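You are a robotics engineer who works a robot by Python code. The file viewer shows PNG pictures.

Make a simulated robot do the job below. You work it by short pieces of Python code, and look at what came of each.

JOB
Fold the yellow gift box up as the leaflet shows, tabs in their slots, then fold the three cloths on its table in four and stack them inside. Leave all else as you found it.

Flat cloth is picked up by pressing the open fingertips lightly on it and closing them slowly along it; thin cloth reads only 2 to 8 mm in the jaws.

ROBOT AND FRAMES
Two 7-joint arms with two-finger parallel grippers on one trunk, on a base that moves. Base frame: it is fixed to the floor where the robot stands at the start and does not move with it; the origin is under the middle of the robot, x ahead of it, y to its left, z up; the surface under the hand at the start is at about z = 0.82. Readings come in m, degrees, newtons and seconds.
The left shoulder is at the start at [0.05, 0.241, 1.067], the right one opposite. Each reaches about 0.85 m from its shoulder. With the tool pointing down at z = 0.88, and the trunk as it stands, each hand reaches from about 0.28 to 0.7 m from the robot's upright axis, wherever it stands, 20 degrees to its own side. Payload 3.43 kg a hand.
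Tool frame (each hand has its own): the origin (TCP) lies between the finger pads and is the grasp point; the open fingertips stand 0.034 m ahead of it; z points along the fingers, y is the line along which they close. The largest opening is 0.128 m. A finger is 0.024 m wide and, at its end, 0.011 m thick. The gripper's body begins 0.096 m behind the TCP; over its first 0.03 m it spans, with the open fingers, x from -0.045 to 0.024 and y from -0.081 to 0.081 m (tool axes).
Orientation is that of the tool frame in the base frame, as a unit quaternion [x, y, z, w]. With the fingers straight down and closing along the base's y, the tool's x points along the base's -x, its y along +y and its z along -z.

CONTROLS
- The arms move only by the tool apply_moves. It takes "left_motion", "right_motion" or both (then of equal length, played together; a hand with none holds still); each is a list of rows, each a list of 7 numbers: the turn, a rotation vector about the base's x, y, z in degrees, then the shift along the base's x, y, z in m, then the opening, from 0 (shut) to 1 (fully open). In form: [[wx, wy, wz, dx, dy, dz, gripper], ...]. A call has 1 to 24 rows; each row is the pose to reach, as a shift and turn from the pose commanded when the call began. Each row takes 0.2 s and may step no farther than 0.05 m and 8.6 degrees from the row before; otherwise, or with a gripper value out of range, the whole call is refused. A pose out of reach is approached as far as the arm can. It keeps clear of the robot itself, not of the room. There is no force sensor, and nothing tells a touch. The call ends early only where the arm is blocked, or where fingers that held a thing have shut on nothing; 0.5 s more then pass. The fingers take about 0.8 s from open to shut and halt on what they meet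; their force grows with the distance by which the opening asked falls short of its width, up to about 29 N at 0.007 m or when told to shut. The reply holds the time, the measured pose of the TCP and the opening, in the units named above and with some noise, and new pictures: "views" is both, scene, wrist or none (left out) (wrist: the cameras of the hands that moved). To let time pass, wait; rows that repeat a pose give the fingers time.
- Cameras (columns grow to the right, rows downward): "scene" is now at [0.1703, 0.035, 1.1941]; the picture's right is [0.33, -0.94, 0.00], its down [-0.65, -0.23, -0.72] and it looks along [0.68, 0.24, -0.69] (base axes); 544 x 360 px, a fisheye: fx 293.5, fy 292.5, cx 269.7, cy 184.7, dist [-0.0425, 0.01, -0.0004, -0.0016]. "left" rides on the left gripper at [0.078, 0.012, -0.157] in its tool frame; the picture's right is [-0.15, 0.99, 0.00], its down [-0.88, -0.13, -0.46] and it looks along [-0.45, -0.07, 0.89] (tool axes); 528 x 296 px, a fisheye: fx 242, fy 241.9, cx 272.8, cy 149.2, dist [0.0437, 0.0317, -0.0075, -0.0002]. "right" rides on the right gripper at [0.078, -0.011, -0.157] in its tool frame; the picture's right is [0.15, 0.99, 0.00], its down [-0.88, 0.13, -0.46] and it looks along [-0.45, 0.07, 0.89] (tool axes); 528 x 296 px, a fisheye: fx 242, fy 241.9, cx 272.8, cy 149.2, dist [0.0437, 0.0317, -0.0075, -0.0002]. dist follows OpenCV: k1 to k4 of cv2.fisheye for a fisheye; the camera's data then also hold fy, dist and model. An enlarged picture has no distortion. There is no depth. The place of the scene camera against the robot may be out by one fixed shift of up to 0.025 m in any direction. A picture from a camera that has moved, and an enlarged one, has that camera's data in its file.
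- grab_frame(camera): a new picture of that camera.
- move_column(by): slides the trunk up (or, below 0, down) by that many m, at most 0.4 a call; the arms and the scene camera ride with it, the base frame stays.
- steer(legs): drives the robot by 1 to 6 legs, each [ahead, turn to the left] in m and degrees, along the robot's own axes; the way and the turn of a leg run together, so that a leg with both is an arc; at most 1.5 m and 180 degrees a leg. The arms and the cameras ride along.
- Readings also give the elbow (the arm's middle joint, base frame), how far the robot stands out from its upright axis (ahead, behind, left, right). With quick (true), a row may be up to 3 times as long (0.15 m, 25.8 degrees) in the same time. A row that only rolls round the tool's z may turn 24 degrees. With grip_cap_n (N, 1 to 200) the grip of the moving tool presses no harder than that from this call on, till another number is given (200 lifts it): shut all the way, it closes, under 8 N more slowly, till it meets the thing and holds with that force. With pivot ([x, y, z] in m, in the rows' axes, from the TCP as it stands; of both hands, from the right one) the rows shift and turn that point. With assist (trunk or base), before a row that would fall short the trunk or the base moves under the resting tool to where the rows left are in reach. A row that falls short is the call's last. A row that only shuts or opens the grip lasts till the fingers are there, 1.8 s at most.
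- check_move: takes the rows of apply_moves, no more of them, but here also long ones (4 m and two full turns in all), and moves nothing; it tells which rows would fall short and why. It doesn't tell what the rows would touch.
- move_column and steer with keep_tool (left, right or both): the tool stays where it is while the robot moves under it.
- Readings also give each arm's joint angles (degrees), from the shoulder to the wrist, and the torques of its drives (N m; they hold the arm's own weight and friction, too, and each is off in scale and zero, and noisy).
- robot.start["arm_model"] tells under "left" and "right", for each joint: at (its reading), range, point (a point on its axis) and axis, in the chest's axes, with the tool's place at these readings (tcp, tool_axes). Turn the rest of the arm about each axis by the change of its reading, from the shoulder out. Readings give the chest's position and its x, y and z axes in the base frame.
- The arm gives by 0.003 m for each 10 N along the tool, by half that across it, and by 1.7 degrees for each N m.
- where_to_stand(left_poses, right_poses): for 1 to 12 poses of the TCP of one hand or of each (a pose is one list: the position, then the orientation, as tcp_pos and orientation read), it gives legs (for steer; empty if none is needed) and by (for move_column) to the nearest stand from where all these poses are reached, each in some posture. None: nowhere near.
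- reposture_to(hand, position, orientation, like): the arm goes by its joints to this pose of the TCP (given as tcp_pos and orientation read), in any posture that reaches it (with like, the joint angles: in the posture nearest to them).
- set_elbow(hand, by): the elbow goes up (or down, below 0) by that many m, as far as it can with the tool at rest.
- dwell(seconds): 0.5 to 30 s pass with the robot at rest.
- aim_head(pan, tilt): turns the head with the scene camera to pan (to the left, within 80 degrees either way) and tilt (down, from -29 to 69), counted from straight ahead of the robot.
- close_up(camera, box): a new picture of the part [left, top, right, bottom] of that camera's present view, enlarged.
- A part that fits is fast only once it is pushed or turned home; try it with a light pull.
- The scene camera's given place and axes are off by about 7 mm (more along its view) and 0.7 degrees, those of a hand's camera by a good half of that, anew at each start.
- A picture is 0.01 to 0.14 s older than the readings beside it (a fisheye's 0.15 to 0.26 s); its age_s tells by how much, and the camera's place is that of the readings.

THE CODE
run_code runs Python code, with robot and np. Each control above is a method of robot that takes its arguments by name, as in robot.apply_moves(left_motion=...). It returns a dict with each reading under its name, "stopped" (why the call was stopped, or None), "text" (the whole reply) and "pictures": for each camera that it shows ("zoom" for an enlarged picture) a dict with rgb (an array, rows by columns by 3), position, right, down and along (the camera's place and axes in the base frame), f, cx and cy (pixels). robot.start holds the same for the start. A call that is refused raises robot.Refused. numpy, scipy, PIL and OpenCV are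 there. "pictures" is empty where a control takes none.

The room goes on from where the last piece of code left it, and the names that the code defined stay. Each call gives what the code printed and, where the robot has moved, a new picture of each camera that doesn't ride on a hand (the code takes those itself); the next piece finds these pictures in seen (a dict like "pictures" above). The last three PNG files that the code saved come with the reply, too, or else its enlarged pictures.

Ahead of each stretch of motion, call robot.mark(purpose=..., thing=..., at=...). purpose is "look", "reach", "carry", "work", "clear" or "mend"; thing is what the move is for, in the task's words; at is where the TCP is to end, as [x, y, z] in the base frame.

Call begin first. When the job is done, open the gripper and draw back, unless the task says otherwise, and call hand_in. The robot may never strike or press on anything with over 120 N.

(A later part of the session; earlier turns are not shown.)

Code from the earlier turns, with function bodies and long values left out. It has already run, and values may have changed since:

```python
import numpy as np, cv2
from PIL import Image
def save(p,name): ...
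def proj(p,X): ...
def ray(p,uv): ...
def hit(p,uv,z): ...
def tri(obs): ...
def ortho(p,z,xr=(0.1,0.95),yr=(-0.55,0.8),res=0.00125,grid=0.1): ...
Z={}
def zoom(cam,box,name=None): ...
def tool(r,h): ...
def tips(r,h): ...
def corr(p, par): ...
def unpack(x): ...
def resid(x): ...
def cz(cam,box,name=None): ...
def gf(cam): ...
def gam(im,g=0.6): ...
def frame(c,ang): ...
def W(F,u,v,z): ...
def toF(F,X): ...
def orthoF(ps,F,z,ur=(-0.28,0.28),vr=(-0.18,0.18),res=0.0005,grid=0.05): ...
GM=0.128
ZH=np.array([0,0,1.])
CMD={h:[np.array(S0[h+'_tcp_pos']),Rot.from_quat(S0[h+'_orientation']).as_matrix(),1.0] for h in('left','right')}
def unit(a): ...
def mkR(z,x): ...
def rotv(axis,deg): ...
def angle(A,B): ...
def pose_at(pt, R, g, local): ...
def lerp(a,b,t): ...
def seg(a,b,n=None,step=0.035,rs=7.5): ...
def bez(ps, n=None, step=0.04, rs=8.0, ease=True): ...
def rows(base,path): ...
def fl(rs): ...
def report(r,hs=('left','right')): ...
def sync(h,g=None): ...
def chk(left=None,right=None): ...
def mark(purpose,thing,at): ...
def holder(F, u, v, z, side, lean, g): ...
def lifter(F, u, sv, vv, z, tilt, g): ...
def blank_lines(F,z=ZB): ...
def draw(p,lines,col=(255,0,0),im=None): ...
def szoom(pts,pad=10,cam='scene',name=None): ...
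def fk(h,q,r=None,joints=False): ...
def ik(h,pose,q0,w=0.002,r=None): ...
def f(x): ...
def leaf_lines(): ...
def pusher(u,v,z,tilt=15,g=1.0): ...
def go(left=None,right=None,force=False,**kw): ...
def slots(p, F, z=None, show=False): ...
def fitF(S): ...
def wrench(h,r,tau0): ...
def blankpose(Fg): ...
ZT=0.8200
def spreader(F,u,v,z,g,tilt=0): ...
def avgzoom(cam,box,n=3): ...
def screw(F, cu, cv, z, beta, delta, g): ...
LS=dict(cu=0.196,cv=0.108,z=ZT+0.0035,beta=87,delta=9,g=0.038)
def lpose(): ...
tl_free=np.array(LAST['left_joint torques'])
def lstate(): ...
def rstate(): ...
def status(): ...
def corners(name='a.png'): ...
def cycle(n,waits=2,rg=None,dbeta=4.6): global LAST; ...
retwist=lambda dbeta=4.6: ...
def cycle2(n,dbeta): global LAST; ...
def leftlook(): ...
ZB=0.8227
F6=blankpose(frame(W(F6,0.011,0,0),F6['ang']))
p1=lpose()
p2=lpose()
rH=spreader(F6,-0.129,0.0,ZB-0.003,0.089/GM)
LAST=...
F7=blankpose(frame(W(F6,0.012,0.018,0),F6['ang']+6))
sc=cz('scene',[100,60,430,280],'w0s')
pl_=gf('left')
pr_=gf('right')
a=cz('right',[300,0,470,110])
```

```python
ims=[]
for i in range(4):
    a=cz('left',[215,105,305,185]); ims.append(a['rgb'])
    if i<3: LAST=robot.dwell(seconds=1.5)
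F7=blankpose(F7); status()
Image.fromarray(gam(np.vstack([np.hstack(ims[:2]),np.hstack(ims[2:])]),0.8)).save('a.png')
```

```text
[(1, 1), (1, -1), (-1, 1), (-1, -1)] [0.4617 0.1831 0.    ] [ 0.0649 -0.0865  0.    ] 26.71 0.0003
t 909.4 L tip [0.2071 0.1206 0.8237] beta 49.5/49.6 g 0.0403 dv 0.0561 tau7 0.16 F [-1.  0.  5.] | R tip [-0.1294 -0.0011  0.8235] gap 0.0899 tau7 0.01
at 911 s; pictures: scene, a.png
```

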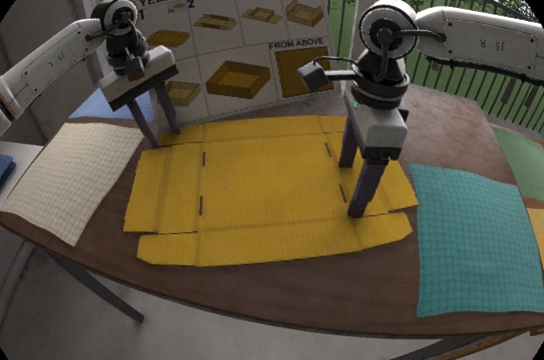

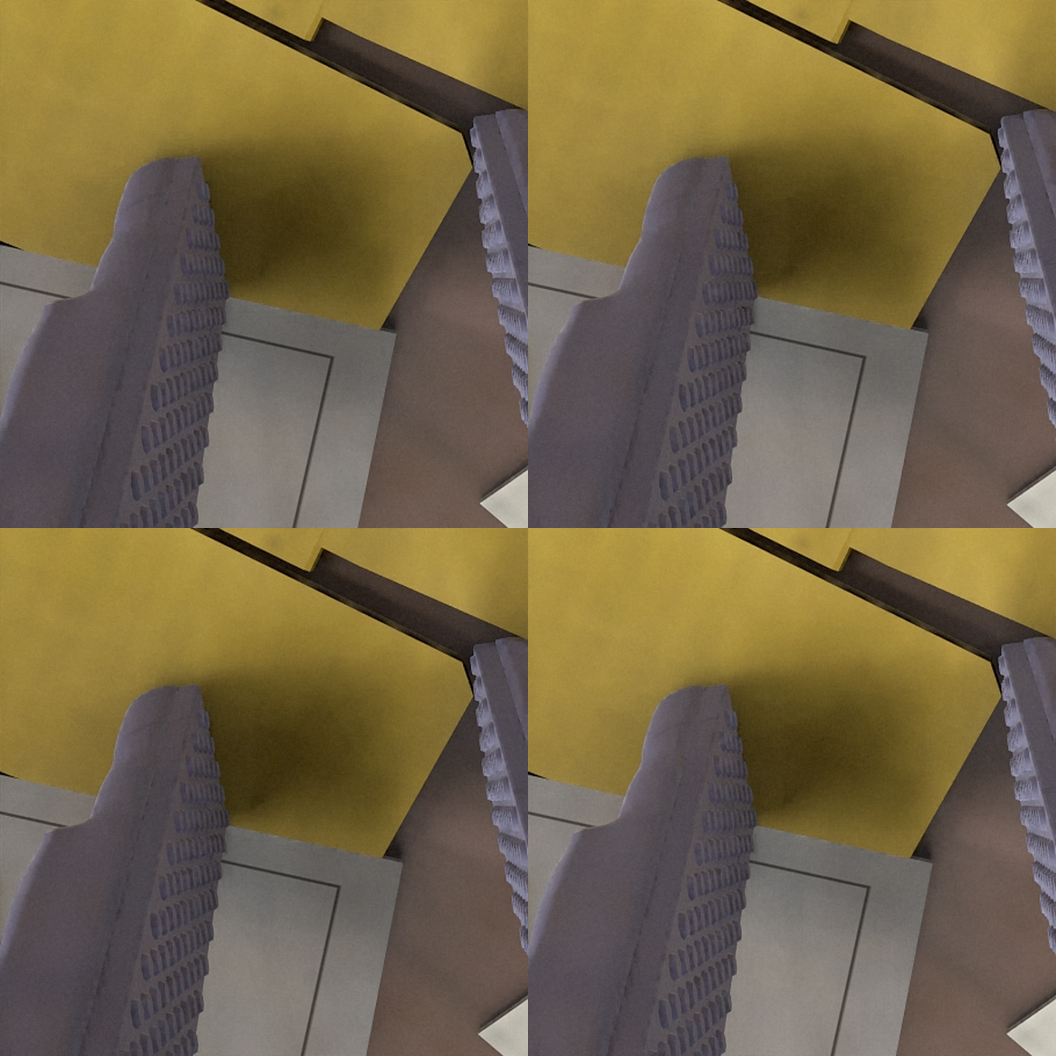

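```python
print(LAST['text']); report(LAST); print(tl_free)
```

```text
t: 909.4
left_tcp_pos: [0.4781, 0.4115, 0.8575]
left_orientation: [-0.503, 0.862, -0.049, 0.033]
left_finger_gap: 0.0403
left_joint angles: [87.4, 34.0, -80.7, 70.0, -93.4, 89.9, -104.1]
left_joint torques: [12.85, 0.09, 4.24, 0.76, 0.01, -0.29, 0.16]
left_elbow: [0.16, 0.484, 1.059]
right_tcp_pos: [0.4826, 0.0519, 0.8575]
right_orientation: [0.572, 0.82, 0.0, 0.0]
right_finger_gap: 0.0899
right_joint angles: [112.1, 26.9, -114.8, 95.6, -71.2, 74.6, -28.2]
right_joint torques: [11.81, -0.38, 5.21, -1.57, 0.19, -0.14, 0.01]
right_elbow: [0.424, -0.233, 1.167]
trunk travel left (down, up): [-0.239, 0.162]
robot x, y, heading: [-0.0001, -0.0048, 20.1]
stands out: [0.64, 0.28, 0.46, 0.44]
chest position: [-0.0004, -0.0002, 1.0677]
chest axes: [[0.9383, 0.3459, 0.0007], [-0.3459, 0.9383, 0.0001], [-0.0006, -0.0003, 1.0]]
head pan, tilt: [0.0, 50.1]
left tcp [0.4781 0.4115 0.8575] err mm [ 0.7  1.5 14.8] deg 0.87 gap 0.0403 q [87.4, 34.0, -80.7, 70.0, -93.4, 89.9, -104.1]
right tcp [0.4826 0.0519 0.8575] err mm [-0.9 -0.7  3.8] deg 0.19 gap 0.0899 q [112.1, 26.9, -114.8, 95.6, -71.2, 74.6, -28.2]
[16.27 -0.08  5.38  0.92  0.02 -0.14  0.04]
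at 911 s; pictures: none, as the robot has not moved
```

```python
rK=spreader(F7,-0.224,0.110,ZT-0.001,0.0); r0=list(CMD['right'])
rp=bez([r0,[r0[0]+ZH*0.035,r0[1],0.4],[rK[0]+ZH*0.045,rK[1],0.0],[rK[0]+ZH*0.025,rK[1],0.0],rK],n=9)
c0=list(CMD['left']); c1=[c0[0]-ZH*0.005,c0[1],c0[2]]
mark('mend','yellow gift box',rK[0])
r=go(left=seg(c0,c1,9),right=rp); status()
a=cz('left',[215,105,305,185]); b=cz('right',[215,70,365,190]); Image.fromarray(gam(np.hstack([a['rgb'],b['rgb']]),0.8)).save('a.png')
```

```text
t 914.7
left tcp [0.4782 0.4112 0.8574] err mm [ 0.8  1.2 19.7] deg 0.88 gap 0.0403 q [87.3, 33.8, -80.8, 69.6, -93.5, 89.9, -104.5]
right tcp [0.66   0.0323 0.8575] err mm [-0.6 -0.2  4.5] deg 0.33 gap 0.0 q [99.5, 14.8, -111.0, 41.2, -69.7, 85.4, -72.8]
t 914.7 L tip [0.2068 0.1206 0.8236] beta 49.7/49.6 g 0.0403 dv 0.0560 tau7 0.13 F [-2.  0. 12.] | R tip [-0.2085  0.1588  0.8235] gap 0.0 tau7 0.01
at 916 s; pictures: scene, a.png
```

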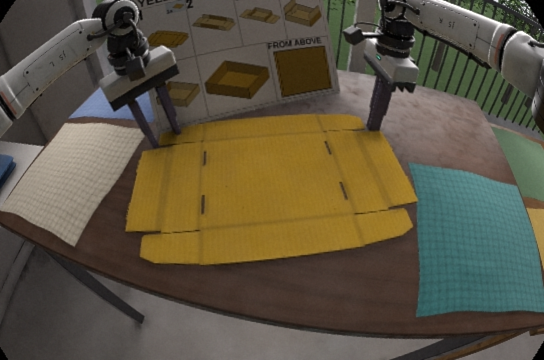

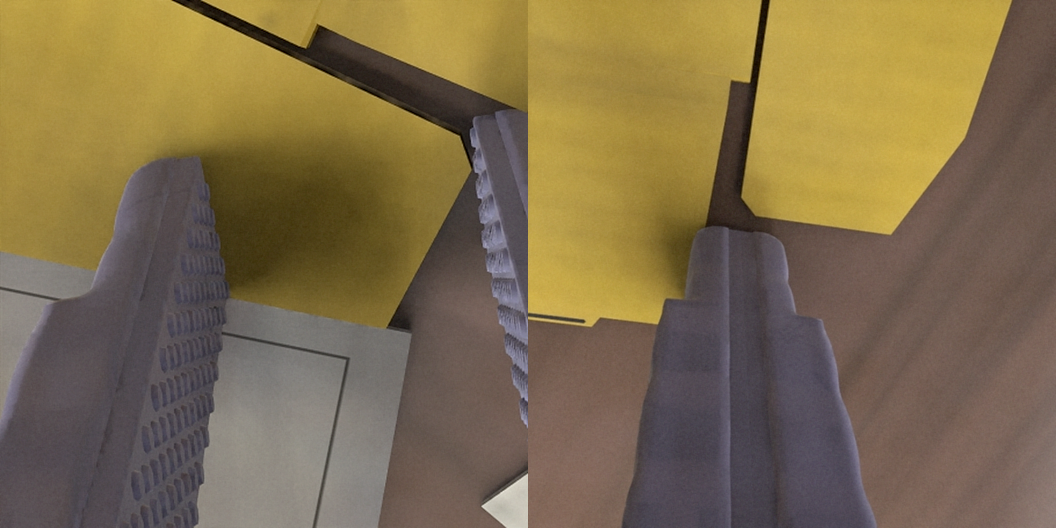

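```python
CMD['left'][0]=CMD['left'][0]+ZH*0.0117
k1=spreader(F7,-0.223,0.112,ZT+0.008,0.0); k2=spreader(F7,-0.221,0.128,ZT+0.007,0.0); k3=spreader(F7,-0.221,0.128,ZT-0.0015,0.0)
c0=list(CMD['left']); c1=[c0[0]-ZH*0.007,c0[1],c0[2]]
mark('mend','yellow gift box',k3[0])
r=go(left=seg(c0,c1,6),right=seg(CMD['right'],k1,2)+seg(k1,k2,2)+seg(k2,k3,2)); status()
tz=tool(LAST,'right')[0][2]-0.034
if tz<0.8215:
    # turn the blank back about the left fingers
    piv=W(F6,0.213,0.092,0)
    def turned(p,deg):
        Rz=rotv(ZH,deg); return [piv+Rz@(p[0]-piv),Rz@p[1],p[2]]
    r=go(right=[turned(k3,-d) for d in np.linspace(0,7.0,9)[1:]]); status()
    F7=blankpose(frame(W(F6,0.011,0.002,0),21.5))
a=cz('left',[215,105,305,185]); b=cz('right',[215,70,365,190]); Image.fromarray(gam(np.hstack([a['rgb'],b['rgb']]),0.8)).save('a.png')
```

```text
t 918.2
left tcp [0.4785 0.4111 0.857 ] err mm [ 1.1  1.1 14.6] deg 1.38 gap 0.0403 q [87.4, 33.3, -80.9, 68.9, -93.6, 90.3, -104.5]
right tcp [0.6745 0.043  0.8548] err mm [-0.8 -0.3  2.3] deg 0.33 gap 0.0 q [96.6, 7.7, -110.4, 26.8, -69.6, 87.6, -79.2]
t 918.2 L tip [0.2069 0.1206 0.8232] beta 49.4/49.6 g 0.0403 dv 0.0562 tau7 0.01 F [-4.  1. 23.] | R tip [-0.2035  0.176   0.8208] gap 0.0 tau7 0.07
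t 920.7
right tcp [0.6287 0.0184 0.8554] err mm [-0.8 -0.5  2.9] deg 0.29 gap 0.0 q [103.6, 22.6, -113.9, 59.2, -69.4, 81.1, -57.4]
t 920.7 L tip [0.207  0.1212 0.8237] beta 50.4/49.6 g 0.0398 dv 0.0553 tau7 0.48 F [-4.  2. 25.] | R tip [-0.2108  0.1247  0.8214] gap 0.0 tau7 -0.06
[(1, 1), (1, -1), (-1, 1), (-1, -1)] [0.4472 0.1831 0.    ] [ 0.0699 -0.1001  0.    ] 22.88 0.0001
at 923 s; pictures: scene, a.png
```

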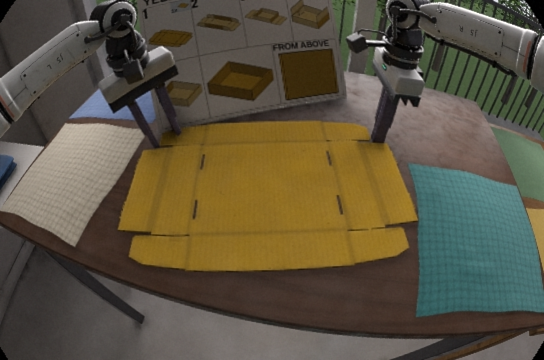

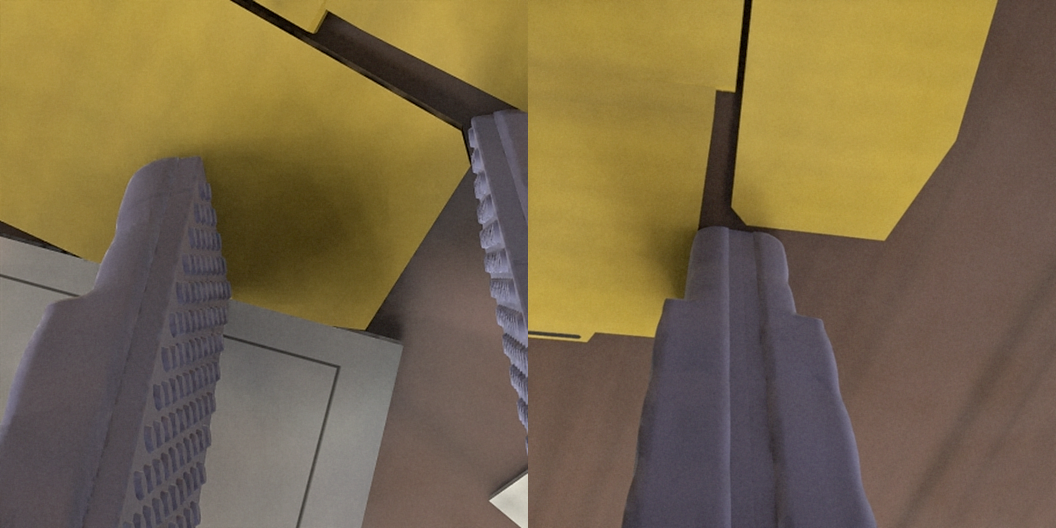

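```python
LS.update(beta=46.0,cu=0.2065,cv=0.122,g=0.0435)
mark('mend','leaflet',lpose()[0])
r=go(left=seg(CMD['left'],lpose(),4),quiet=True); status()
ims=[cz('left',[215,105,305,185])['rgb']]
for i in range(3):
    LAST=robot.dwell(seconds=6); status(); ims.append(cz('left',[215,105,305,185])['rgb'])
Image.fromarray(gam(np.vstack([np.hstack(ims[:2]),np.hstack(ims[2:])]),0.8)).save('a.png')
```

```text
t 923.7 L tip [0.207  0.1237 0.8238] beta 46.4/46.0 g 0.0426 dv 0.0592 tau7 0.25 F [-1.  1. 23.] | R tip [-0.2107  0.1249  0.8212] gap 0.0 tau7 0.01
t 929.7 L tip [0.2071 0.1237 0.8236] beta 46.1/46.0 g 0.0426 dv 0.0593 tau7 0.15 F [-1.  1. 22.] | R tip [-0.2107  0.125   0.8211] gap 0.0 tau7 -0.02
t 935.7 L tip [0.2071 0.1236 0.8236] beta 46.1/46.0 g 0.0426 dv 0.0593 tau7 0.13 F [-1.  1. 23.] | R tip [-0.2107  0.125   0.8212] gap 0.0 tau7 0.02
t 941.7 L tip [0.2072 0.1237 0.8236] beta 46.0/46.0 g 0.0426 dv 0.0594 tau7 0.13 F [-1.  1. 23.] | R tip [-0.2107  0.125   0.8212] gap 0.0 tau7 0.0
at 942 s; pictures: scene, a.png
```

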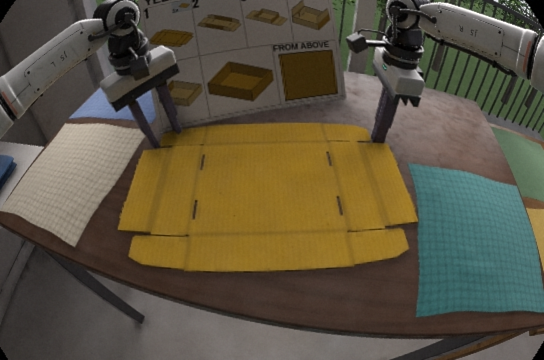

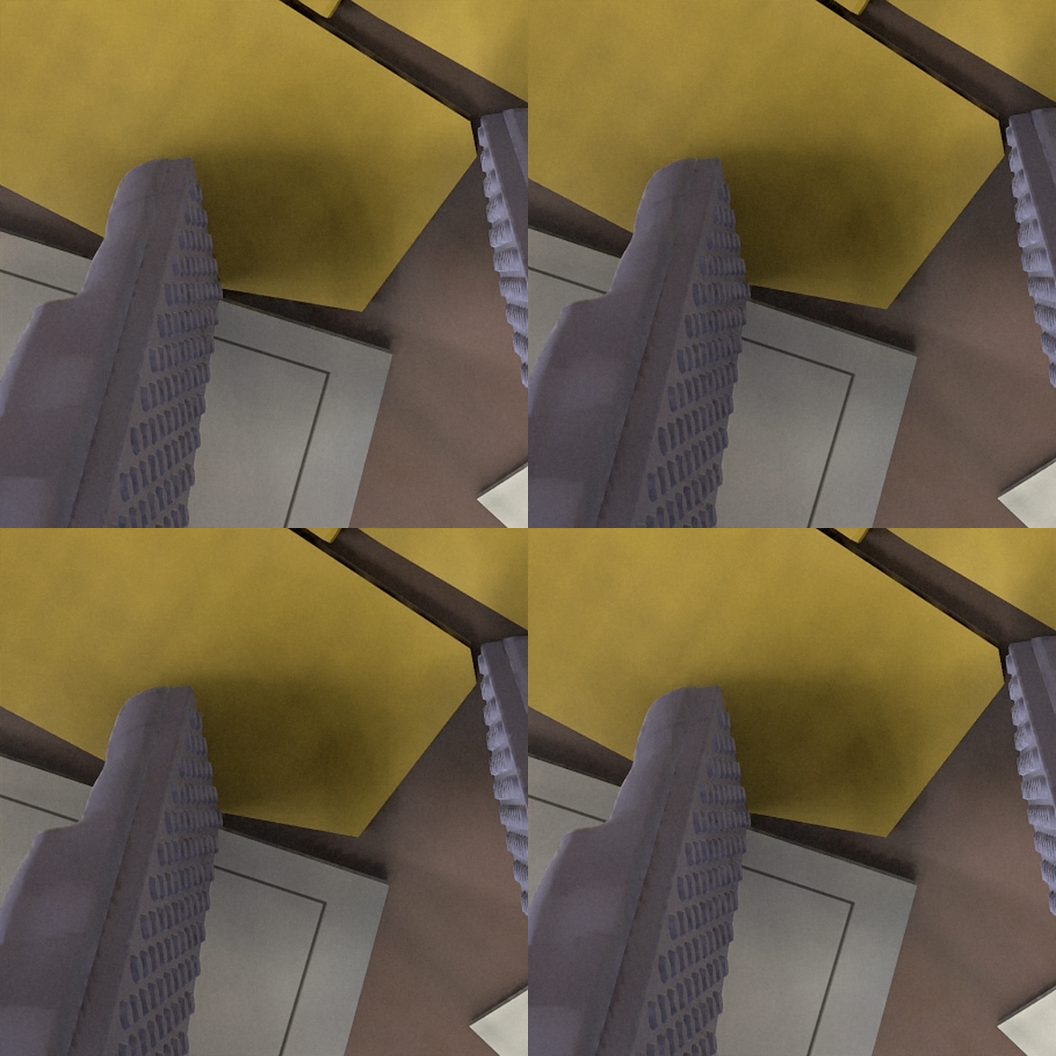

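```python
F7=blankpose(F7)
a=cz('scene',[325,75,365,115],'lr'); b=cz('scene',[140,100,185,145],'ll'); 
Image.fromarray(gam(np.hstack([a['rgb'],b['rgb']]),0.8)).save('a.png')
c=cz('right',[330,0,528,190],'rv'); Image.fromarray(gam(c['rgb'],0.8)).save('b.png')
```

```text
[(1, 1), (1, -1), (-1, 1), (-1, -1)] [0.4464 0.1825 0.    ] [ 0.0696 -0.1011  0.    ] 22.65 0.0004
at 942 s; pictures: a.png, b.png
```

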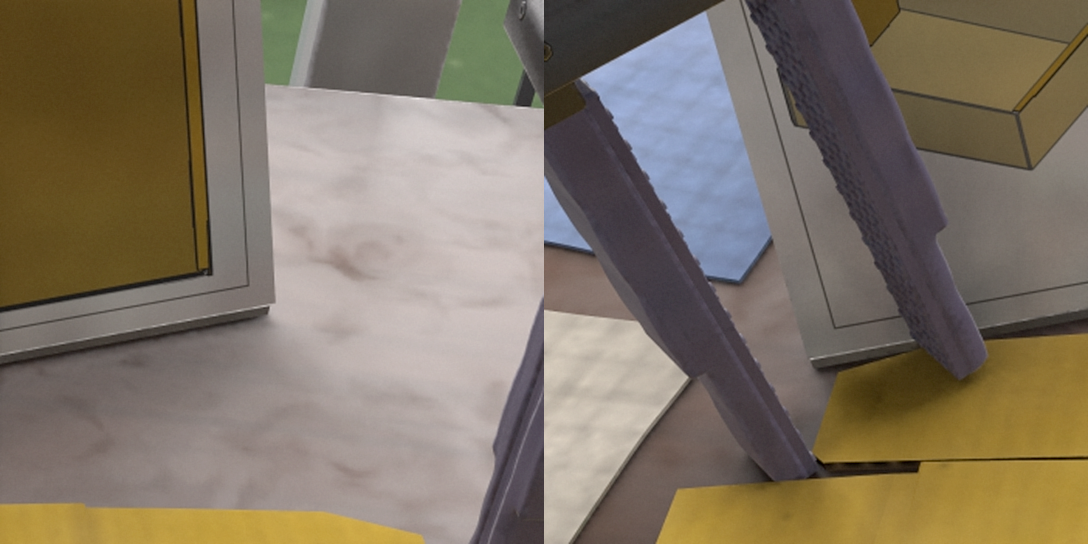

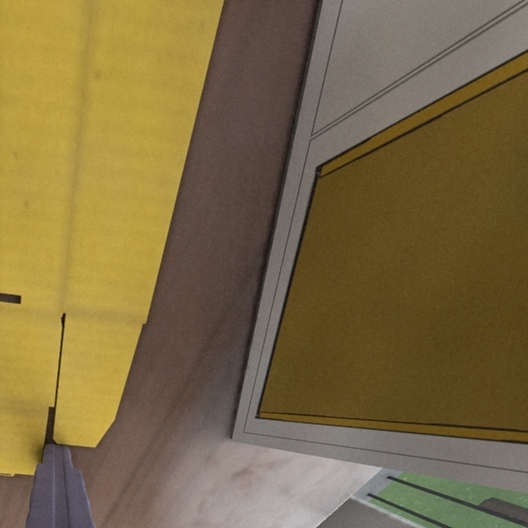

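```python
BRn=hit(Z['lr'],(274,303),0.8255); BLn=hit(Z['ll'],(266,359),0.8255)
BL0=hit(Z['a5'],(69,449),0.8255); BR0=hit(Z['a5'],(463,441),0.8255)
def leafF(BL,BR):
    d=BL-BR; return frame((BL+BR)/2,np.degrees(np.arctan2(-d[0],d[1])))
L0=leafF(BL0,BR0); Ln=leafF(BLn,BRn)
print(BL0.round(4),BR0.round(4),L0['ang']); print(BLn.round(4),BRn.round(4),Ln['ang'],np.linalg.norm(BLn-BRn))
print('now in L0: BL',toF(L0,BLn).round(3),'BR',toF(L0,BRn).round(3))
def simpush(Fs,pl,path,c=0.2,dep=0.075):
    cen=W(Fs,0,dep,0)[:2]; th=np.radians(Fs['ang']); loc=np.array([pl[1]-dep,pl[0]])
    for a,b in zip(path[:-1],path[1:]):
        for k in range(50):
            d=(np.array(b)-np.array(a))[:2]/50; R=np.array([[np.cos(th),-np.sin(th)],[np.sin(th),np.cos(th)]]); r=R@loc; rp=np.array([-r[1],r[0]])
            f=np.linalg.solve(np.eye(2)+np.outer(rp,rp)/c**2,d); cen=cen+f; th+=rp@f/c**2
    F=frame(cen,np.degrees(th)); return frame(W(F,0,-dep,0),F['ang'])
for c in(0.14,0.22):
  for d1 in(0.06,0.075,0.09):
    p0=W(Ln,0.19,0,0); Fa=simpush(Ln,(0.19,0),[p0,p0+unit(Ln['v']+L0['v'])*d1],c)
    q0=W(Fa,0.21,0.01,0); q1=W(L0,0.21,0.01,0); Fb=simpush(Fa,(0.21,0.01),[q0,q1],c)
    print(c,d1,'after 1',toF(L0,Fa['c']).round(3),round(Fa['ang']-L0['ang'],1),'push2',toF(L0,q1+L0['c']-q0).round(3),'end',toF(L0,Fb['c']).round(3),round(Fb['ang']-L0['ang'],1))
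```

```text
[0.6133 0.382  0.8255] [ 0.7681 -0.0083  0.8255] 21.627593170120537
[0.4919 0.4334 0.8255] [0.747  0.1036 0.8255] 37.73054564855232 0.41690471661287626
now in L0: BL [ 0.302 -0.094  0.826] BR [-0.098  0.022  0.826]
0.14 0.06 after 1 [ 0.104 -0.01   0.   ] 5.7 push2 [-0.104  0.031  0.   ] end [0.001 0.03  0.   ] 8.2
0.14 0.075 after 1 [ 0.105 -0.005  0.   ] 3.0 push2 [-0.106  0.016  0.   ] end [0.001 0.029 0.   ] 7.8
0.14 0.09 after 1 [0.107 0.001 0.   ] 0.2 push2 [-0.107 -0.     0.   ] end [0.    0.027 0.   ] 7.3
0.22 0.06 after 1 [0.105 0.001 0.   ] 9.1 push2 [-0.104  0.033  0.   ] end [0.002 0.042 0.   ] 11.6
0.22 0.075 after 1 [0.107 0.01  0.   ] 7.3 push2 [-0.106  0.017  0.   ] end [0.002 0.042 0.   ] 11.5
0.22 0.09 after 1 [0.108 0.018 0.   ] 5.5 push2 [-0.108  0.002  0.   ] end [0.002 0.041 0.   ] 11.3
at 942 s; pictures: none, as the robot has not moved
```

```python
for c,dep in((0.14,0.075),(0.22,0.075),(0.22,0.06)):
  for vb in(0.06,0.09,0.12):
    for dv in(0,0.02):
        q0=W(Ln,0.21,vb,0); t=toF(L0,q0); q1=W(L0,0.21+vb*0.15,t[1]+dv,0)
        Fa=simpush(Ln,(0.21,vb),[q0,q1],c,dep)
        p0=W(Fa,0.19,0,0); p1=W(L0,toF(L0,p0)[0],-0.004,0); Fb=simpush(Fa,(0.19,0),[p0,p1],c,dep)
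        print(c,dep,vb,dv,'after side',toF(L0,Fa['c']).round(3)[:2],round(Fa['ang']-L0['ang'],1),'front push',np.linalg.norm(p1-p0).round(3),'end',toF(L0,Fb['c']).round(3)[:2],round(Fb['ang']-L0['ang'],1))
```

```text
0.14 0.075 0.06 0 after side [ 0.003 -0.007] 23.8 front push 0.08 end [-0.009  0.036] 12.2
0.14 0.075 0.06 0.02 after side [ 0.001 -0.002] 19.7 front push 0.062 end [-0.007  0.03 ] 10.2
0.14 0.075 0.09 0 after side [-0.005 -0.017] 21.0 front push 0.081 end [-0.015  0.025] 8.7
0.14 0.075 0.09 0.02 after side [-0.003 -0.014] 16.6 front push 0.064 end [-0.01   0.017] 6.4
0.14 0.075 0.12 0 after side [-0.009 -0.029] 17.8 front push 0.083 end [-0.017  0.011] 4.5
0.14 0.075 0.12 0.02 after side [-0.004 -0.027] 13.3 front push 0.067 end [-0.009  0.003] 2.2
0.22 0.075 0.06 0 after side [ 0.001 -0.017] 21.2 front push 0.081 end [-0.007  0.039] 12.9
0.22 0.075 0.06 0.02 after side [ 0.001 -0.007] 18.5 front push 0.063 end [-0.005  0.035] 11.9
0.22 0.075 0.09 0 after side [-0.004 -0.023] 19.3 front push 0.082 end [-0.012  0.031] 10.8
0.22 0.075 0.09 0.02 after side [-0.003 -0.015] 16.5 front push 0.065 end [-0.009  0.028] 9.6
0.22 0.075 0.12 0 after side [-0.008 -0.031] 17.2 front push 0.084 end [-0.015  0.023] 8.3
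0.22 0.075 0.12 0.02 after side [-0.005 -0.024] 14.3 front push 0.066 end [-0.01   0.019] 7.0
0.22 0.06 0.06 0 after side [ 0.001 -0.021] 20.2 front push 0.082 end [-0.007  0.033] 11.3
0.22 0.06 0.06 0.02 after side [ 0.001 -0.011] 17.4 front push 0.064 end [-0.005  0.03 ] 10.3
0.22 0.06 0.09 0 after side [-0.004 -0.028] 18.2 front push 0.083 end [-0.011  0.026] 9.1
0.22 0.06 0.09 0.02 after side [-0.003 -0.019] 15.3 front push 0.065 end [-0.008  0.022] 8.0
0.22 0.06 0.12 0 after side [-0.007 -0.036] 16.1 front push 0.085 end [-0.013  0.018] 6.6
0.22 0.06 0.12 0.02 after side [-0.004 -0.028] 13.2 front push 0.067 end [-0.008  0.014] 5.4
at 942 s; pictures: none, as the robot has not moved
```

```python
def hand_pts(p):
    g=p[2]*GM/2; P=[]
    for sy in(-1,1):
        for sx in(-1,1):
            for z,t in((0.034,0.009),(0.0,0.016),(-0.05,0.018)):
                P+=[[sx*0.012,sy*g,z],[sx*0.012,sy*(g+t),z]]
        for x in(-0.045,0.024):
            for z in(-0.096,-0.15): P.append([x,sy*0.081,z])
        for z in(-0.14,-0.19): P+=[[0.105,sy*0.035,z],[0.06,sy*0.035,z]]
    for a in np.arange(0,6.28,0.785):
        for z in(-0.17,-0.24,-0.28): P.append([0.05*np.cos(a),0.05*np.sin(a),z])
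    return p[0]+np.array(P)@p[1].T
def board_dist(p,Lf):
    up=0.861*ZH+0.509*Lf['v']; n=np.cross(Lf['u'],up); X=hand_pts(p)-W(Lf,0,0,0.8255)
    a=np.maximum(np.abs(X@Lf['u'])-0.21,0); h=X@up; b=np.maximum(np.maximum(-h,h-0.30),0)
    return np.sqrt(a**2+b**2+(X@n)**2).min()
def sidepush(pt,ang):
    F=frame((0,0),ang); R=mkR(0.82*F['v']-0.57*ZH,-ZH); sy=-np.sign(R[:,1]@F['u'])
    return pose_at(pt,R,0.0,[0,sy*0.011,0.008])
vb=0.12; hz=0.8255+vb/0.591
q0=W(Ln,0.2085,vb,hz); q1=W(L0,0.228,toF(L0,q0)[1]+0.025,hz)
sPre=sidepush(q0+Ln['u']*0.022,36); sBack=sidepush(q0+Ln['u']*0.045-Ln['v']*0.09,36); sEnd=sidepush(q1,33)
# the left aim lies about 14 mm under the table; start the path from there
c0=list(CMD['left']); c1=[c0[0]+ZH*0.03,c0[1],c0[2]]; c2=lerp(c1,sBack,0.3); c2[0]=c0[0]+np.array([-0.05,0.02,0.13])
path=seg(c0,c1,3)+bez([c1,c2,sBack,sPre])
print([round(board_dist(p,Ln),3) for p in path],len(path))
chk(left=path[::2]+[sPre,sEnd])
mark('mend','leaflet',sPre[0])
r=go(left=path)
if not r['stopped']: sync('left',0.0)
pl_=gf('left'); Image.fromarray(cv2.resize(pl_['rgb'],None,fx=2,fy=2,interpolation=cv2.INTER_CUBIC)).save('a.png')
```

```text
[np.float64(0.004), np.float64(0.001), np.float64(0.006), np.float64(0.019), np.float64(0.035), np.float64(0.044), np.float64(0.049), np.float64(0.051), np.float64(0.049), np.float64(0.043), np.float64(0.033), np.float64(0.028), np.float64(0.017)] 13
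every row is in reach
t 944.6
left tcp [0.5631 0.5309 1.0348] err mm [1.6 1.6 1.7] deg 0.75 gap 0.0 q [99.5, 41.1, -86.4, 82.3, -132.0, 71.4, -118.1]
at 945 s; pictures: scene, a.png
```

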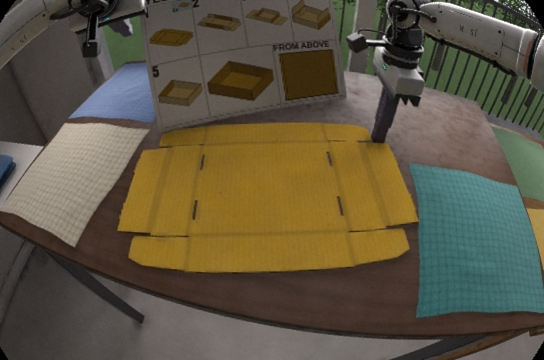

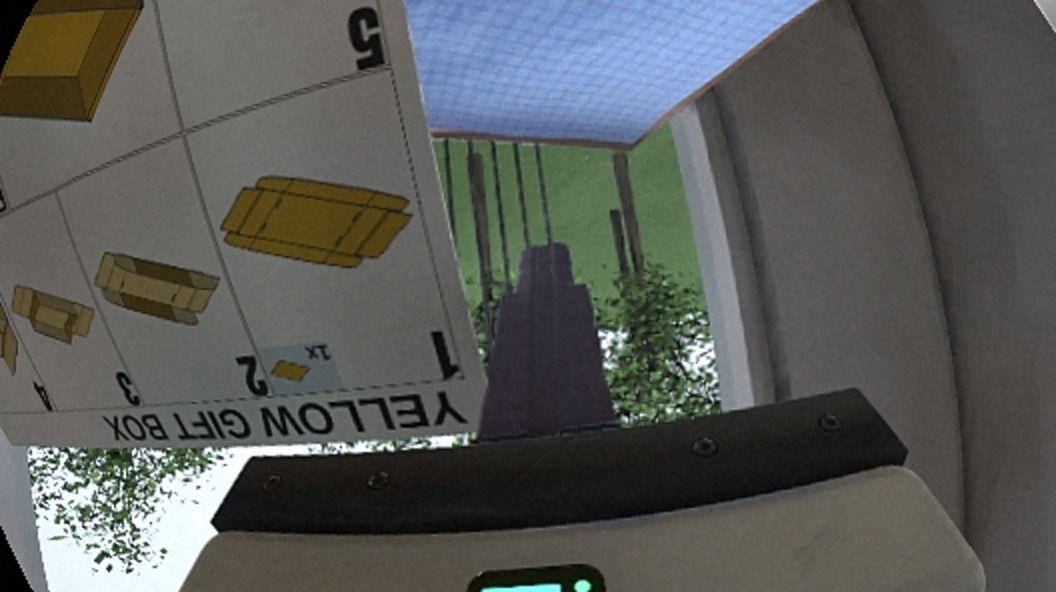

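```python
mark('mend','leaflet',sEnd[0])
sC=sidepush(q0,36)
r=go(left=seg(CMD['left'],sC,2)+bez([sC,sEnd],n=10))
a=cz('scene',[355,75,410,130],'lr'); b=cz('scene',[175,90,230,145],'ll'); 
Image.fromarray(gam(np.hstack([draw(a,leaf_lines()),draw(b,leaf_lines())]),0.8)).save('a.png')
```

```text
t 947.4
left tcp [0.6374 0.4213 1.0326] err mm [-0.8 -0.2 -0.5] deg 0.37 gap 0.0 q [99.4, 21.6, -87.0, 68.5, -132.6, 72.2, -115.5]
at 947 s; pictures: scene, a.png
```

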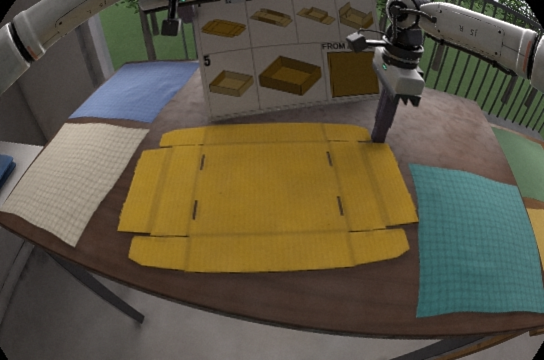

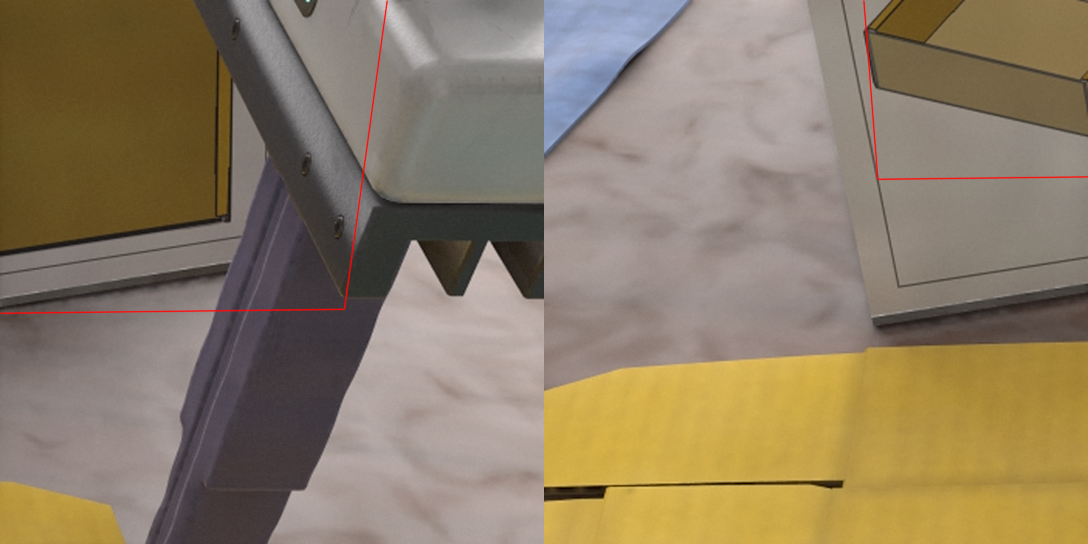

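```python
BLn=hit(Z['ll'],(328,317),0.8255); E=hit(Z['lr'],(228,261),0.8255); BRn=BLn+unit(E-BLn)*0.42
Ln=leafF(BLn,BRn); print('BL',toF(L0,BLn).round(3),'BR',toF(L0,BRn).round(3),Ln['ang']-L0['ang'],'BL rel blank',toF(F7,BLn).round(3))
for c in(0.14,0.22):
  for d in(0.04,0.05,0.06):
    p0=W(Ln,0.19,0,0); Fb=simpush(Ln,(0.19,0),[p0,p0+unit(L0['v']+Ln['v'])*d],c); print(c,d,toF(L0,Fb['c']).round(3),round(Fb['ang']-L0['ang'],1),toF(L0,W(Fb,0,0.075,0)).round(3))
```

```text
BL [ 0.203 -0.068  0.826] BR [-0.205  0.032  0.826] 13.7328705379206 BL rel blank [0.114 0.163 0.826]
0.14 0.04 [-0. -0.  0.] 6.8 [0.009 0.074 0.   ]
0.14 0.05 [0.    0.004 0.   ] 5.0 [0.007 0.078 0.   ]
0.14 0.06 [0.001 0.008 0.   ] 3.2 [0.005 0.082 0.   ]
0.22 0.04 [0.001 0.007 0.   ] 9.1 [0.013 0.081 0.   ]
0.22 0.05 [0.001 0.013 0.   ] 7.9 [0.012 0.087 0.   ]
0.22 0.06 [0.002 0.019 0.   ] 6.7 [0.011 0.093 0.   ]
at 947 s; pictures: none, as the robot has not moved
```

```python
def frontpush(pt):
    R=mkR(-ZH+0.55*L0['v']-0.15*L0['u'],-L0['v']-0.9*L0['u'])
    P=np.array([[sx*0.012,sy*0.009,0.034] for sx in(-1,1) for sy in(-1,1)])
    n=0.861*Ln['v']-0.509*ZH; loc=P[np.argmax(P@R.T@n)]
    return pose_at(pt,R,0.0,loc)
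p0=W(Ln,0.182,0.012,0.8255+0.02); dd=unit(L0['v']+Ln['v'])
fA=frontpush(p0-dd*0.015); fB=frontpush(p0+dd*0.056)
c0=list(CMD['left']); c1=[c0[0]+Ln['u']*0.03-c0[1][:,2]*0.09,c0[1],0]; c2=frontpush(p0-dd*0.08+ZH*0.05+Ln['u']*0.02)
path=bez([c0,c1,c2,fA]); print([round(float(board_dist(p,Ln)),3) for p in path])
mark('mend','leaflet',fB[0])
r=go(left=path+bez([fA,fB],n=6))
a=cz('scene',[340,75,395,130],'lr'); b=cz('scene',[185,85,240,140],'ll'); 
Image.fromarray(gam(np.hstack([draw(a,leaf_lines()),draw(b,leaf_lines())]),0.8)).save('a.png')
pl_=gf('left'); Image.fromarray(cv2.resize(draw(pl_,leaf_lines()),None,fx=2,fy=2,interpolation=cv2.INTER_CUBIC)).save('b.png')
```

```text
[0.005, 0.028, 0.046, 0.056, 0.06, 0.059, 0.05, 0.028, 0.013]
t 950.7
left tcp [0.5996 0.3527 0.8704] err mm [-0.7  0.3  2.2] deg 0.05 gap 0.0 q [83.5, 22.7, -77.0, 67.6, -114.7, 71.6, -87.9]
at 951 s; pictures: scene, a.png, b.png
```

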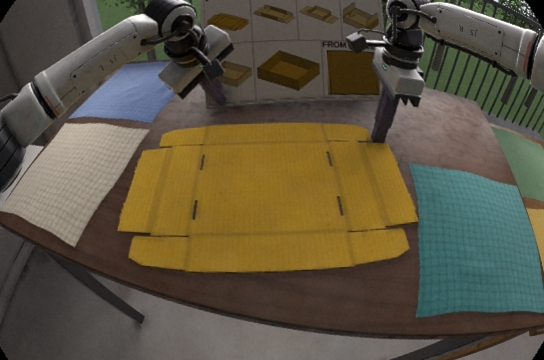

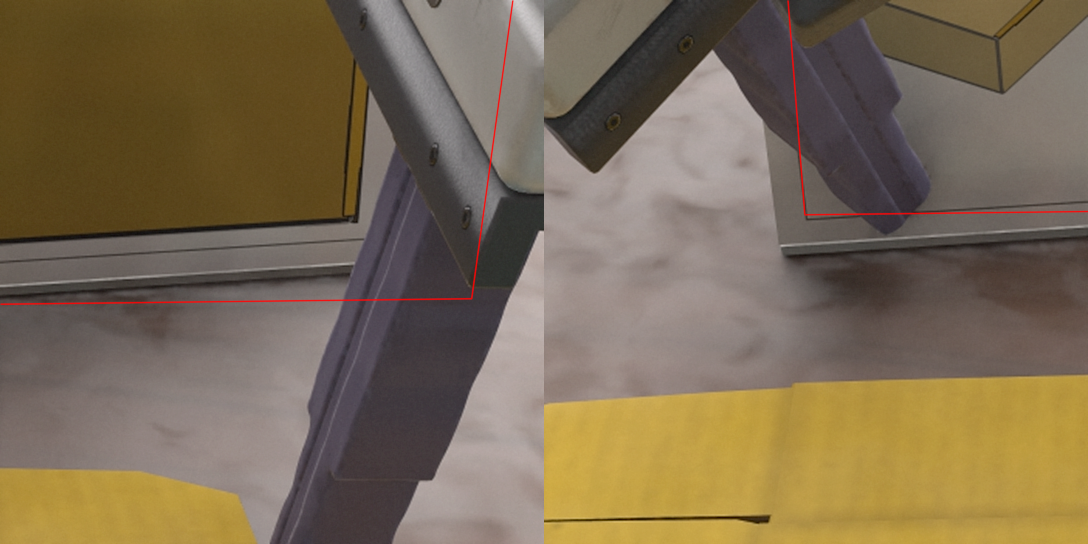

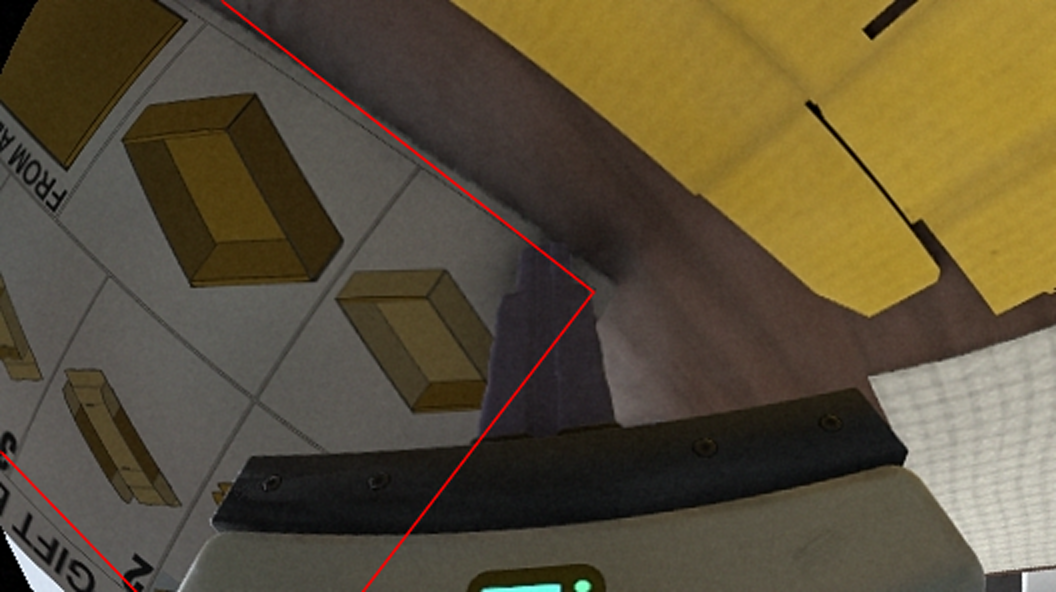

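```python
ZT=0.8208; ZB=0.8227; ZP=0.8235   # readings at which fingertips touch the table (ZT) and the card (ZP)
FB=F7; UL=-0.055
hA=holder(FB,0.02,0,ZP+0.05,1,35,0.62); hB=holder(FB,0.02,0,ZP-0.001,1,35,0.62); hC=holder(FB,0.02,0,ZP-0.010,1,35,0.62)
c0=list(CMD['left']); c1=[c0[0]-L0['v']*0.06+ZH*0.04,c0[1],0.2]
pl=bez([c0,c1,hA,hA,hB],n=12)+seg(hB,hC,2)
r0=list(CMD['right']); rA=lifter(FB,UL,-1,-0.160,ZT+0.06,5,0.55); rB=lifter(FB,UL,-1,-0.160,ZT,5,0.55)
pr=bez([r0,[r0[0]+ZH*0.06,r0[1],0.1],rA,rA,rB],n=14)
mark('reach','yellow gift box',rB[0])
r=go(left=pl,right=pr)
FB=blankpose(FB)
a=szoom([W(FB,-0.13,-0.18,ZB),W(FB,0.02,-0.07,ZB+0.03)]); b=cz('right',[150,60,330,190])
Image.fromarray(gam(np.hstack([draw(a,blank_lines(FB,ZB))[:528],draw(b,blank_lines(FB,ZB))]),0.8)).save('a.png')
```

```text
t 954.5
left tcp [0.4345 0.2102 0.8571] err mm [-0.4  0.3  8.9] deg 0.79 gap 0.0789 q [66.9, 36.6, -62.3, 98.2, -87.7, 74.9, -32.7]
right tcp [0.3498 0.0822 0.8609] err mm [ 0.3 -0.3  3.2] deg 0.4 gap 0.069 q [118.1, 19.3, -112.1, 117.9, -76.0, 67.8, -1.1]
[(1, -1)] [0.4421 0.1776 0.    ] [ 0.0665 -0.1067  0.    ] 20.0 0.0
at 955 s; pictures: scene, a.png
```

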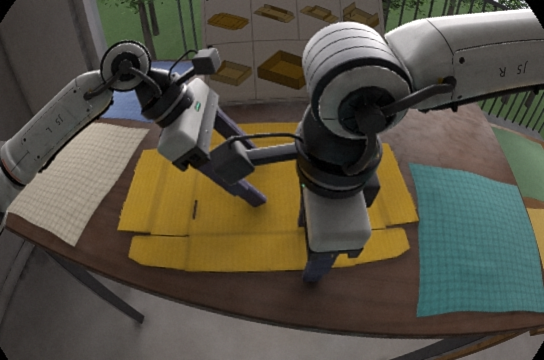

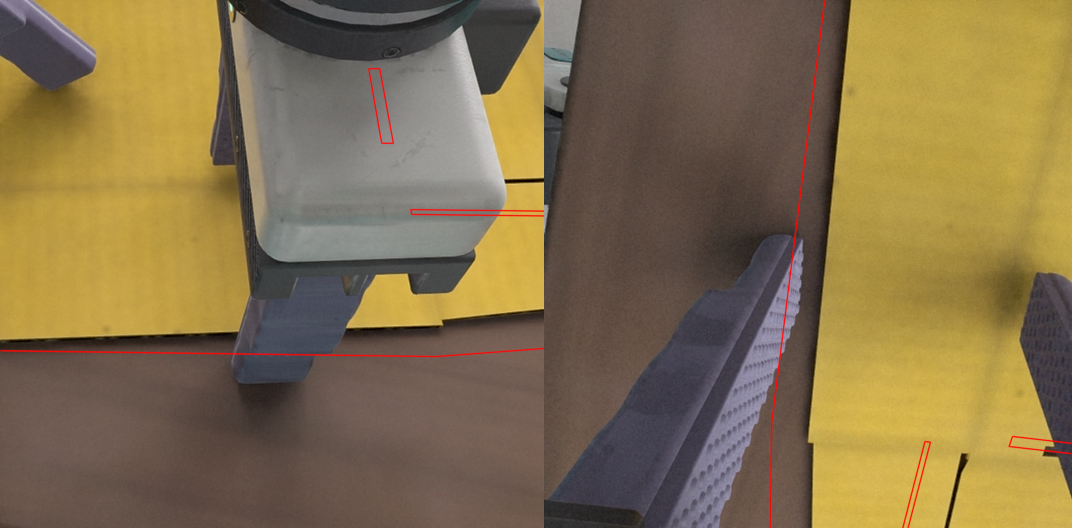

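```python
FB=F7; sync('right')
def blankpose(Fg,z=None):
    a=szoom([W(Fg,0.13,-0.09,ZB),W(Fg,0.09,0.09,ZB)]); b=szoom([W(Fg,-0.13,-0.09,ZB),W(Fg,-0.09,0.09,ZB)])
    S={**slots(a,Fg),**slots(b,Fg)}
    if len(S)<2: print('slots hidden',list(S)); return Fg
    F,e=fitF(S); print(list(S.keys()),F['c'].round(4),round(F['ang'],2),'shift',toF(Fg,F['c']).round(4),round(e,4)); return F
def wallpt(th,over,lag=0.0,r=0.0575):
    t=np.radians(th); return 0.0965+r*np.cos(t)+0.0013*np.sin(t)-over, ZT+r*np.sin(t)-lag
def wallpath(sv,items,u=None):
    return [lifter(FB,UL if u is None else u,sv,sv*v,z,5,0.55) for v,z in items]
mark('work','yellow gift box',lifter(FB,UL,-1,-0.135,ZT+0.04,5,0.55)[0])
r=go(right=wallpath(-1,[(0.159,ZT),(0.156,ZT)]))
items=[(0.152,ZT),(0.148,ZT)]+[wallpt(t,o,l) for t,o,l in((3,0.006,0),(8,0.006,0),(15,0.006,0),(23,0.0055,0),(31,0.005,0.001),(38,0.004,0.002),(45,0.003,0.003))]
r=go(right=wallpath(-1,items)); report(LAST,['left']); print(LAST['right_joint torques'])
b=cz('right',[130,20,370,220]); a=cz('left',[250,0,500,200])
Image.fromarray(gam(np.hstack([a['rgb'],b['rgb']]),0.8)).save('a.png')
```

```text
t 955.3
right tcp [0.3525 0.0843 0.8582] err mm [-0.7  0.3  0.5] deg 0.19 gap 0.0692 q [117.6, 18.9, -112.4, 117.1, -76.3, 67.7, -1.0]
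t 958.1
right tcp [0.3715 0.092  0.8942] err mm [-1.  -0.1 -1.2] deg 0.15 gap 0.069 q [120.3, 19.7, -110.0, 112.2, -71.0, 71.5, -7.0]
left tcp [0.4356 0.2108 0.8571] err mm [0.7 0.9 8.9] deg 0.9 gap 0.0789 q [66.9, 36.6, -62.3, 98.2, -87.8, 74.7, -32.7]
[10.5, 0.56, 5.08, -2.43, -0.07, -0.13, 0.02]
at 958 s; pictures: scene, a.png
```

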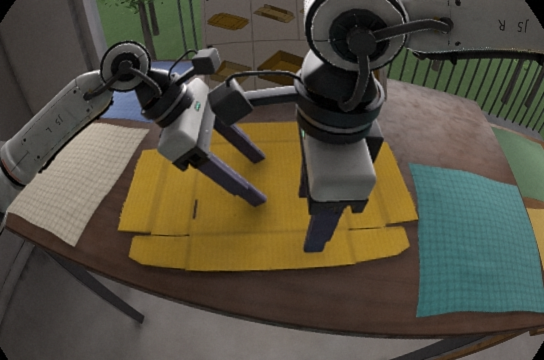

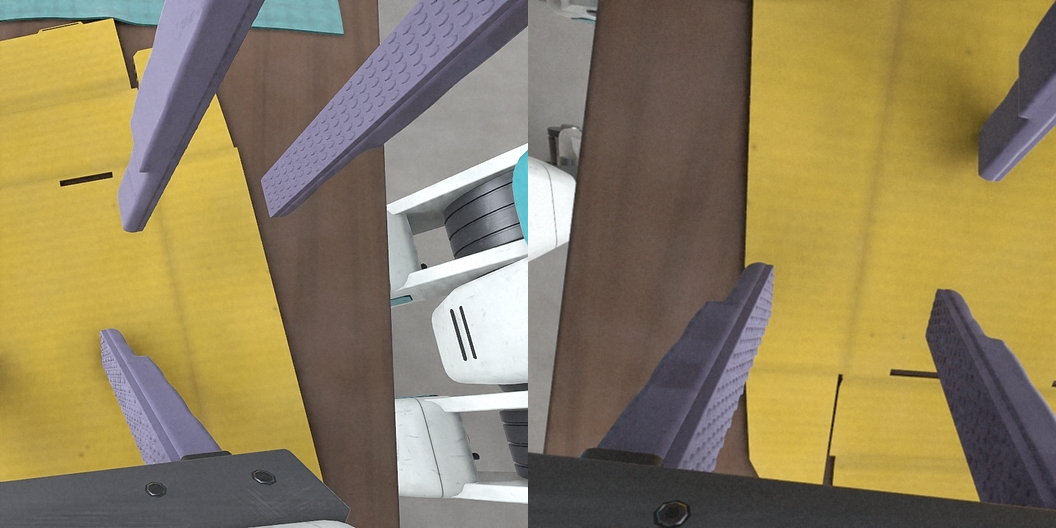

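```python
FB=blankpose(FB)
mark('mend','yellow gift box',lifter(FB,UL,-1,-0.147,ZT,5,0.55)[0])
c0=list(CMD['right']); a1=lifter(FB,UL,-1,-0.162,ZT+0.02,5,0.55); a2=lifter(FB,UL,-1,-0.159,ZT-0.0005,5,0.55)
hD=holder(F7,0.02,0,ZP-0.014,1,35,0.62)
r=go(right=bez([c0,a1,a2],n=4),left=seg(CMD['left'],hD,4)); tr0=np.array(LAST['right_joint torques'])
tip=W(FB,UL,-0.154,ZB)
ims=[szoom([tip+ZH*0.012,tip-FB['v']*0.012,tip+FB['v']*0.012],pad=10,cam='left')['rgb']]
def tipz(h='right',sv=-1):
    p,R=tool(LAST,h); sy=np.sign(R[:,1]@FB['v'])*sv
    return toF(FB,p+R@np.array([0,sy*LAST[h+'_finger_gap']/2,0.034])).round(4)
print(tipz())
r=go(right=wallpath(-1,[(0.154,ZT-0.0005),(0.149,ZT-0.0005),(0.144,ZT-0.0005)]),quiet=True); print(tipz(),wrench('right',LAST,tr0).round(1),LAST['right_finger_gap']); report(LAST,['left'])
ims.append(szoom([tip+ZH*0.012,tip-FB['v']*0.012,tip+FB['v']*0.012],pad=10,cam='left')['rgb'])
b=cz('right',[170,100,260,180])
Image.fromarray(gam(np.hstack(ims+[b['rgb']]),0.8)).save('a.png')
```

```text
slots hidden [(1, -1)]
t 959.3
left tcp [0.4356 0.2109 0.857 ] err mm [ 0.7  1.  12.8] deg 1.05 gap 0.0789 q [66.7, 36.7, -62.2, 98.0, -87.7, 74.5, -33.0]
right tcp [0.3487 0.0828 0.8581] err mm [-1.7 -0.   0.9] deg 0.14 gap 0.0688 q [118.0, 18.8, -112.6, 117.8, -76.3, 67.3, -0.3]
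[-0.0543 -0.1598  0.8213]
[-0.0545 -0.1506  0.8211] [-8.3 -2.9 -0.9] 0.0704
left tcp [0.4355 0.2109 0.857 ] err mm [ 0.6  1.  12.8] deg 1.13 gap 0.0789 q [66.7, 36.6, -62.2, 97.9, -87.7, 74.5, -33.0]
at 960 s; pictures: scene, a.png
```

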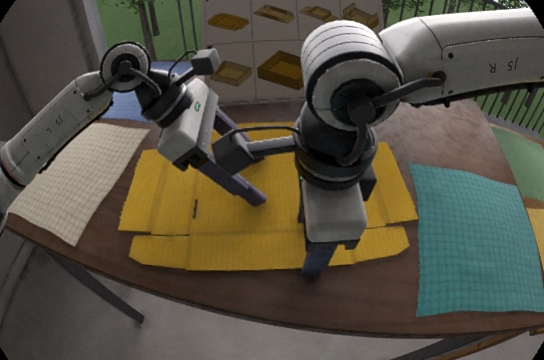

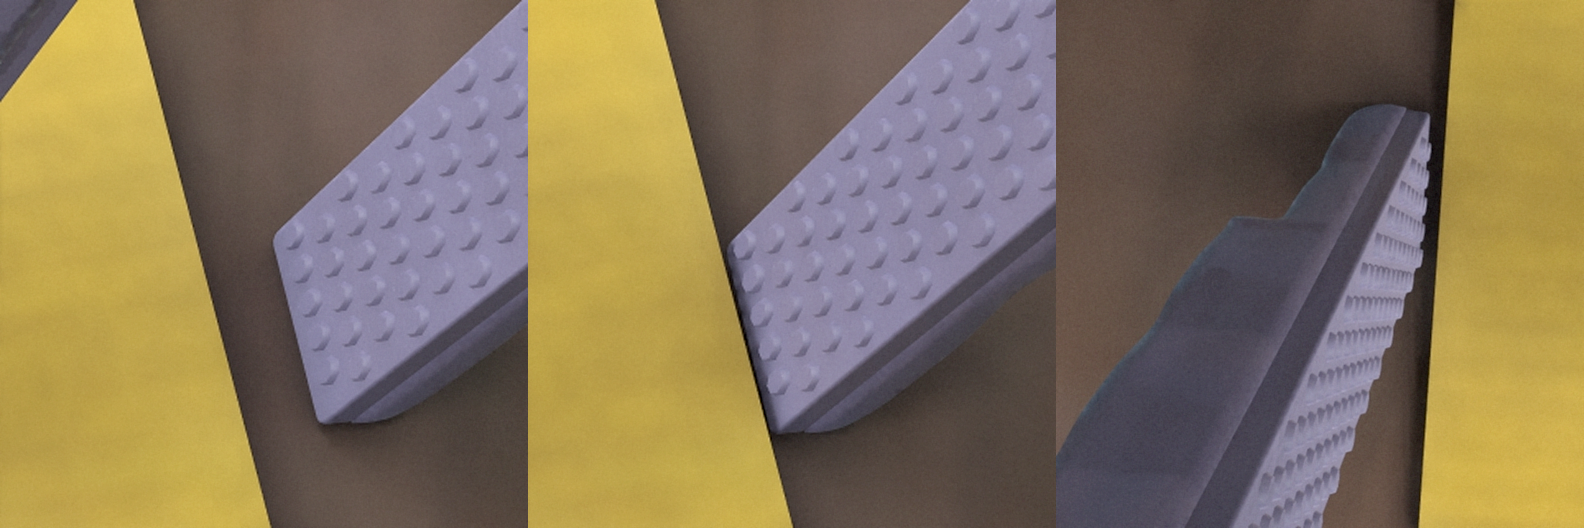

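```python
mark('work','yellow gift box',lifter(FB,UL,-1,-0.143,ZT+0.006,5,0.55)[0])
r=go(right=wallpath(-1,[(0.143,ZT+0.001),(0.143,ZT+0.003),(0.143,ZT+0.006)]),quiet=True); print(tipz(),wrench('right',LAST,tr0).round(1),LAST['right_finger_gap']); report(LAST,['left'])
ims=[ims[1],szoom([tip+ZH*0.012,tip-FB['v']*0.012,tip+FB['v']*0.012],pad=10,cam='left')['rgb']]
b=cz('right',[170,100,260,180])
Image.fromarray(gam(np.hstack(ims+[b['rgb']]),0.8)).save('a.png')
```

```text
[-0.0551 -0.1489  0.8248] [-7.4 -3.7 -7.3] 0.0704
left tcp [0.4361 0.2112 0.857 ] err mm [ 1.2  1.3 12.8] deg 1.13 gap 0.0787 q [66.7, 36.7, -62.2, 98.0, -87.8, 74.5, -32.9]
at 961 s; pictures: scene, a.png
```

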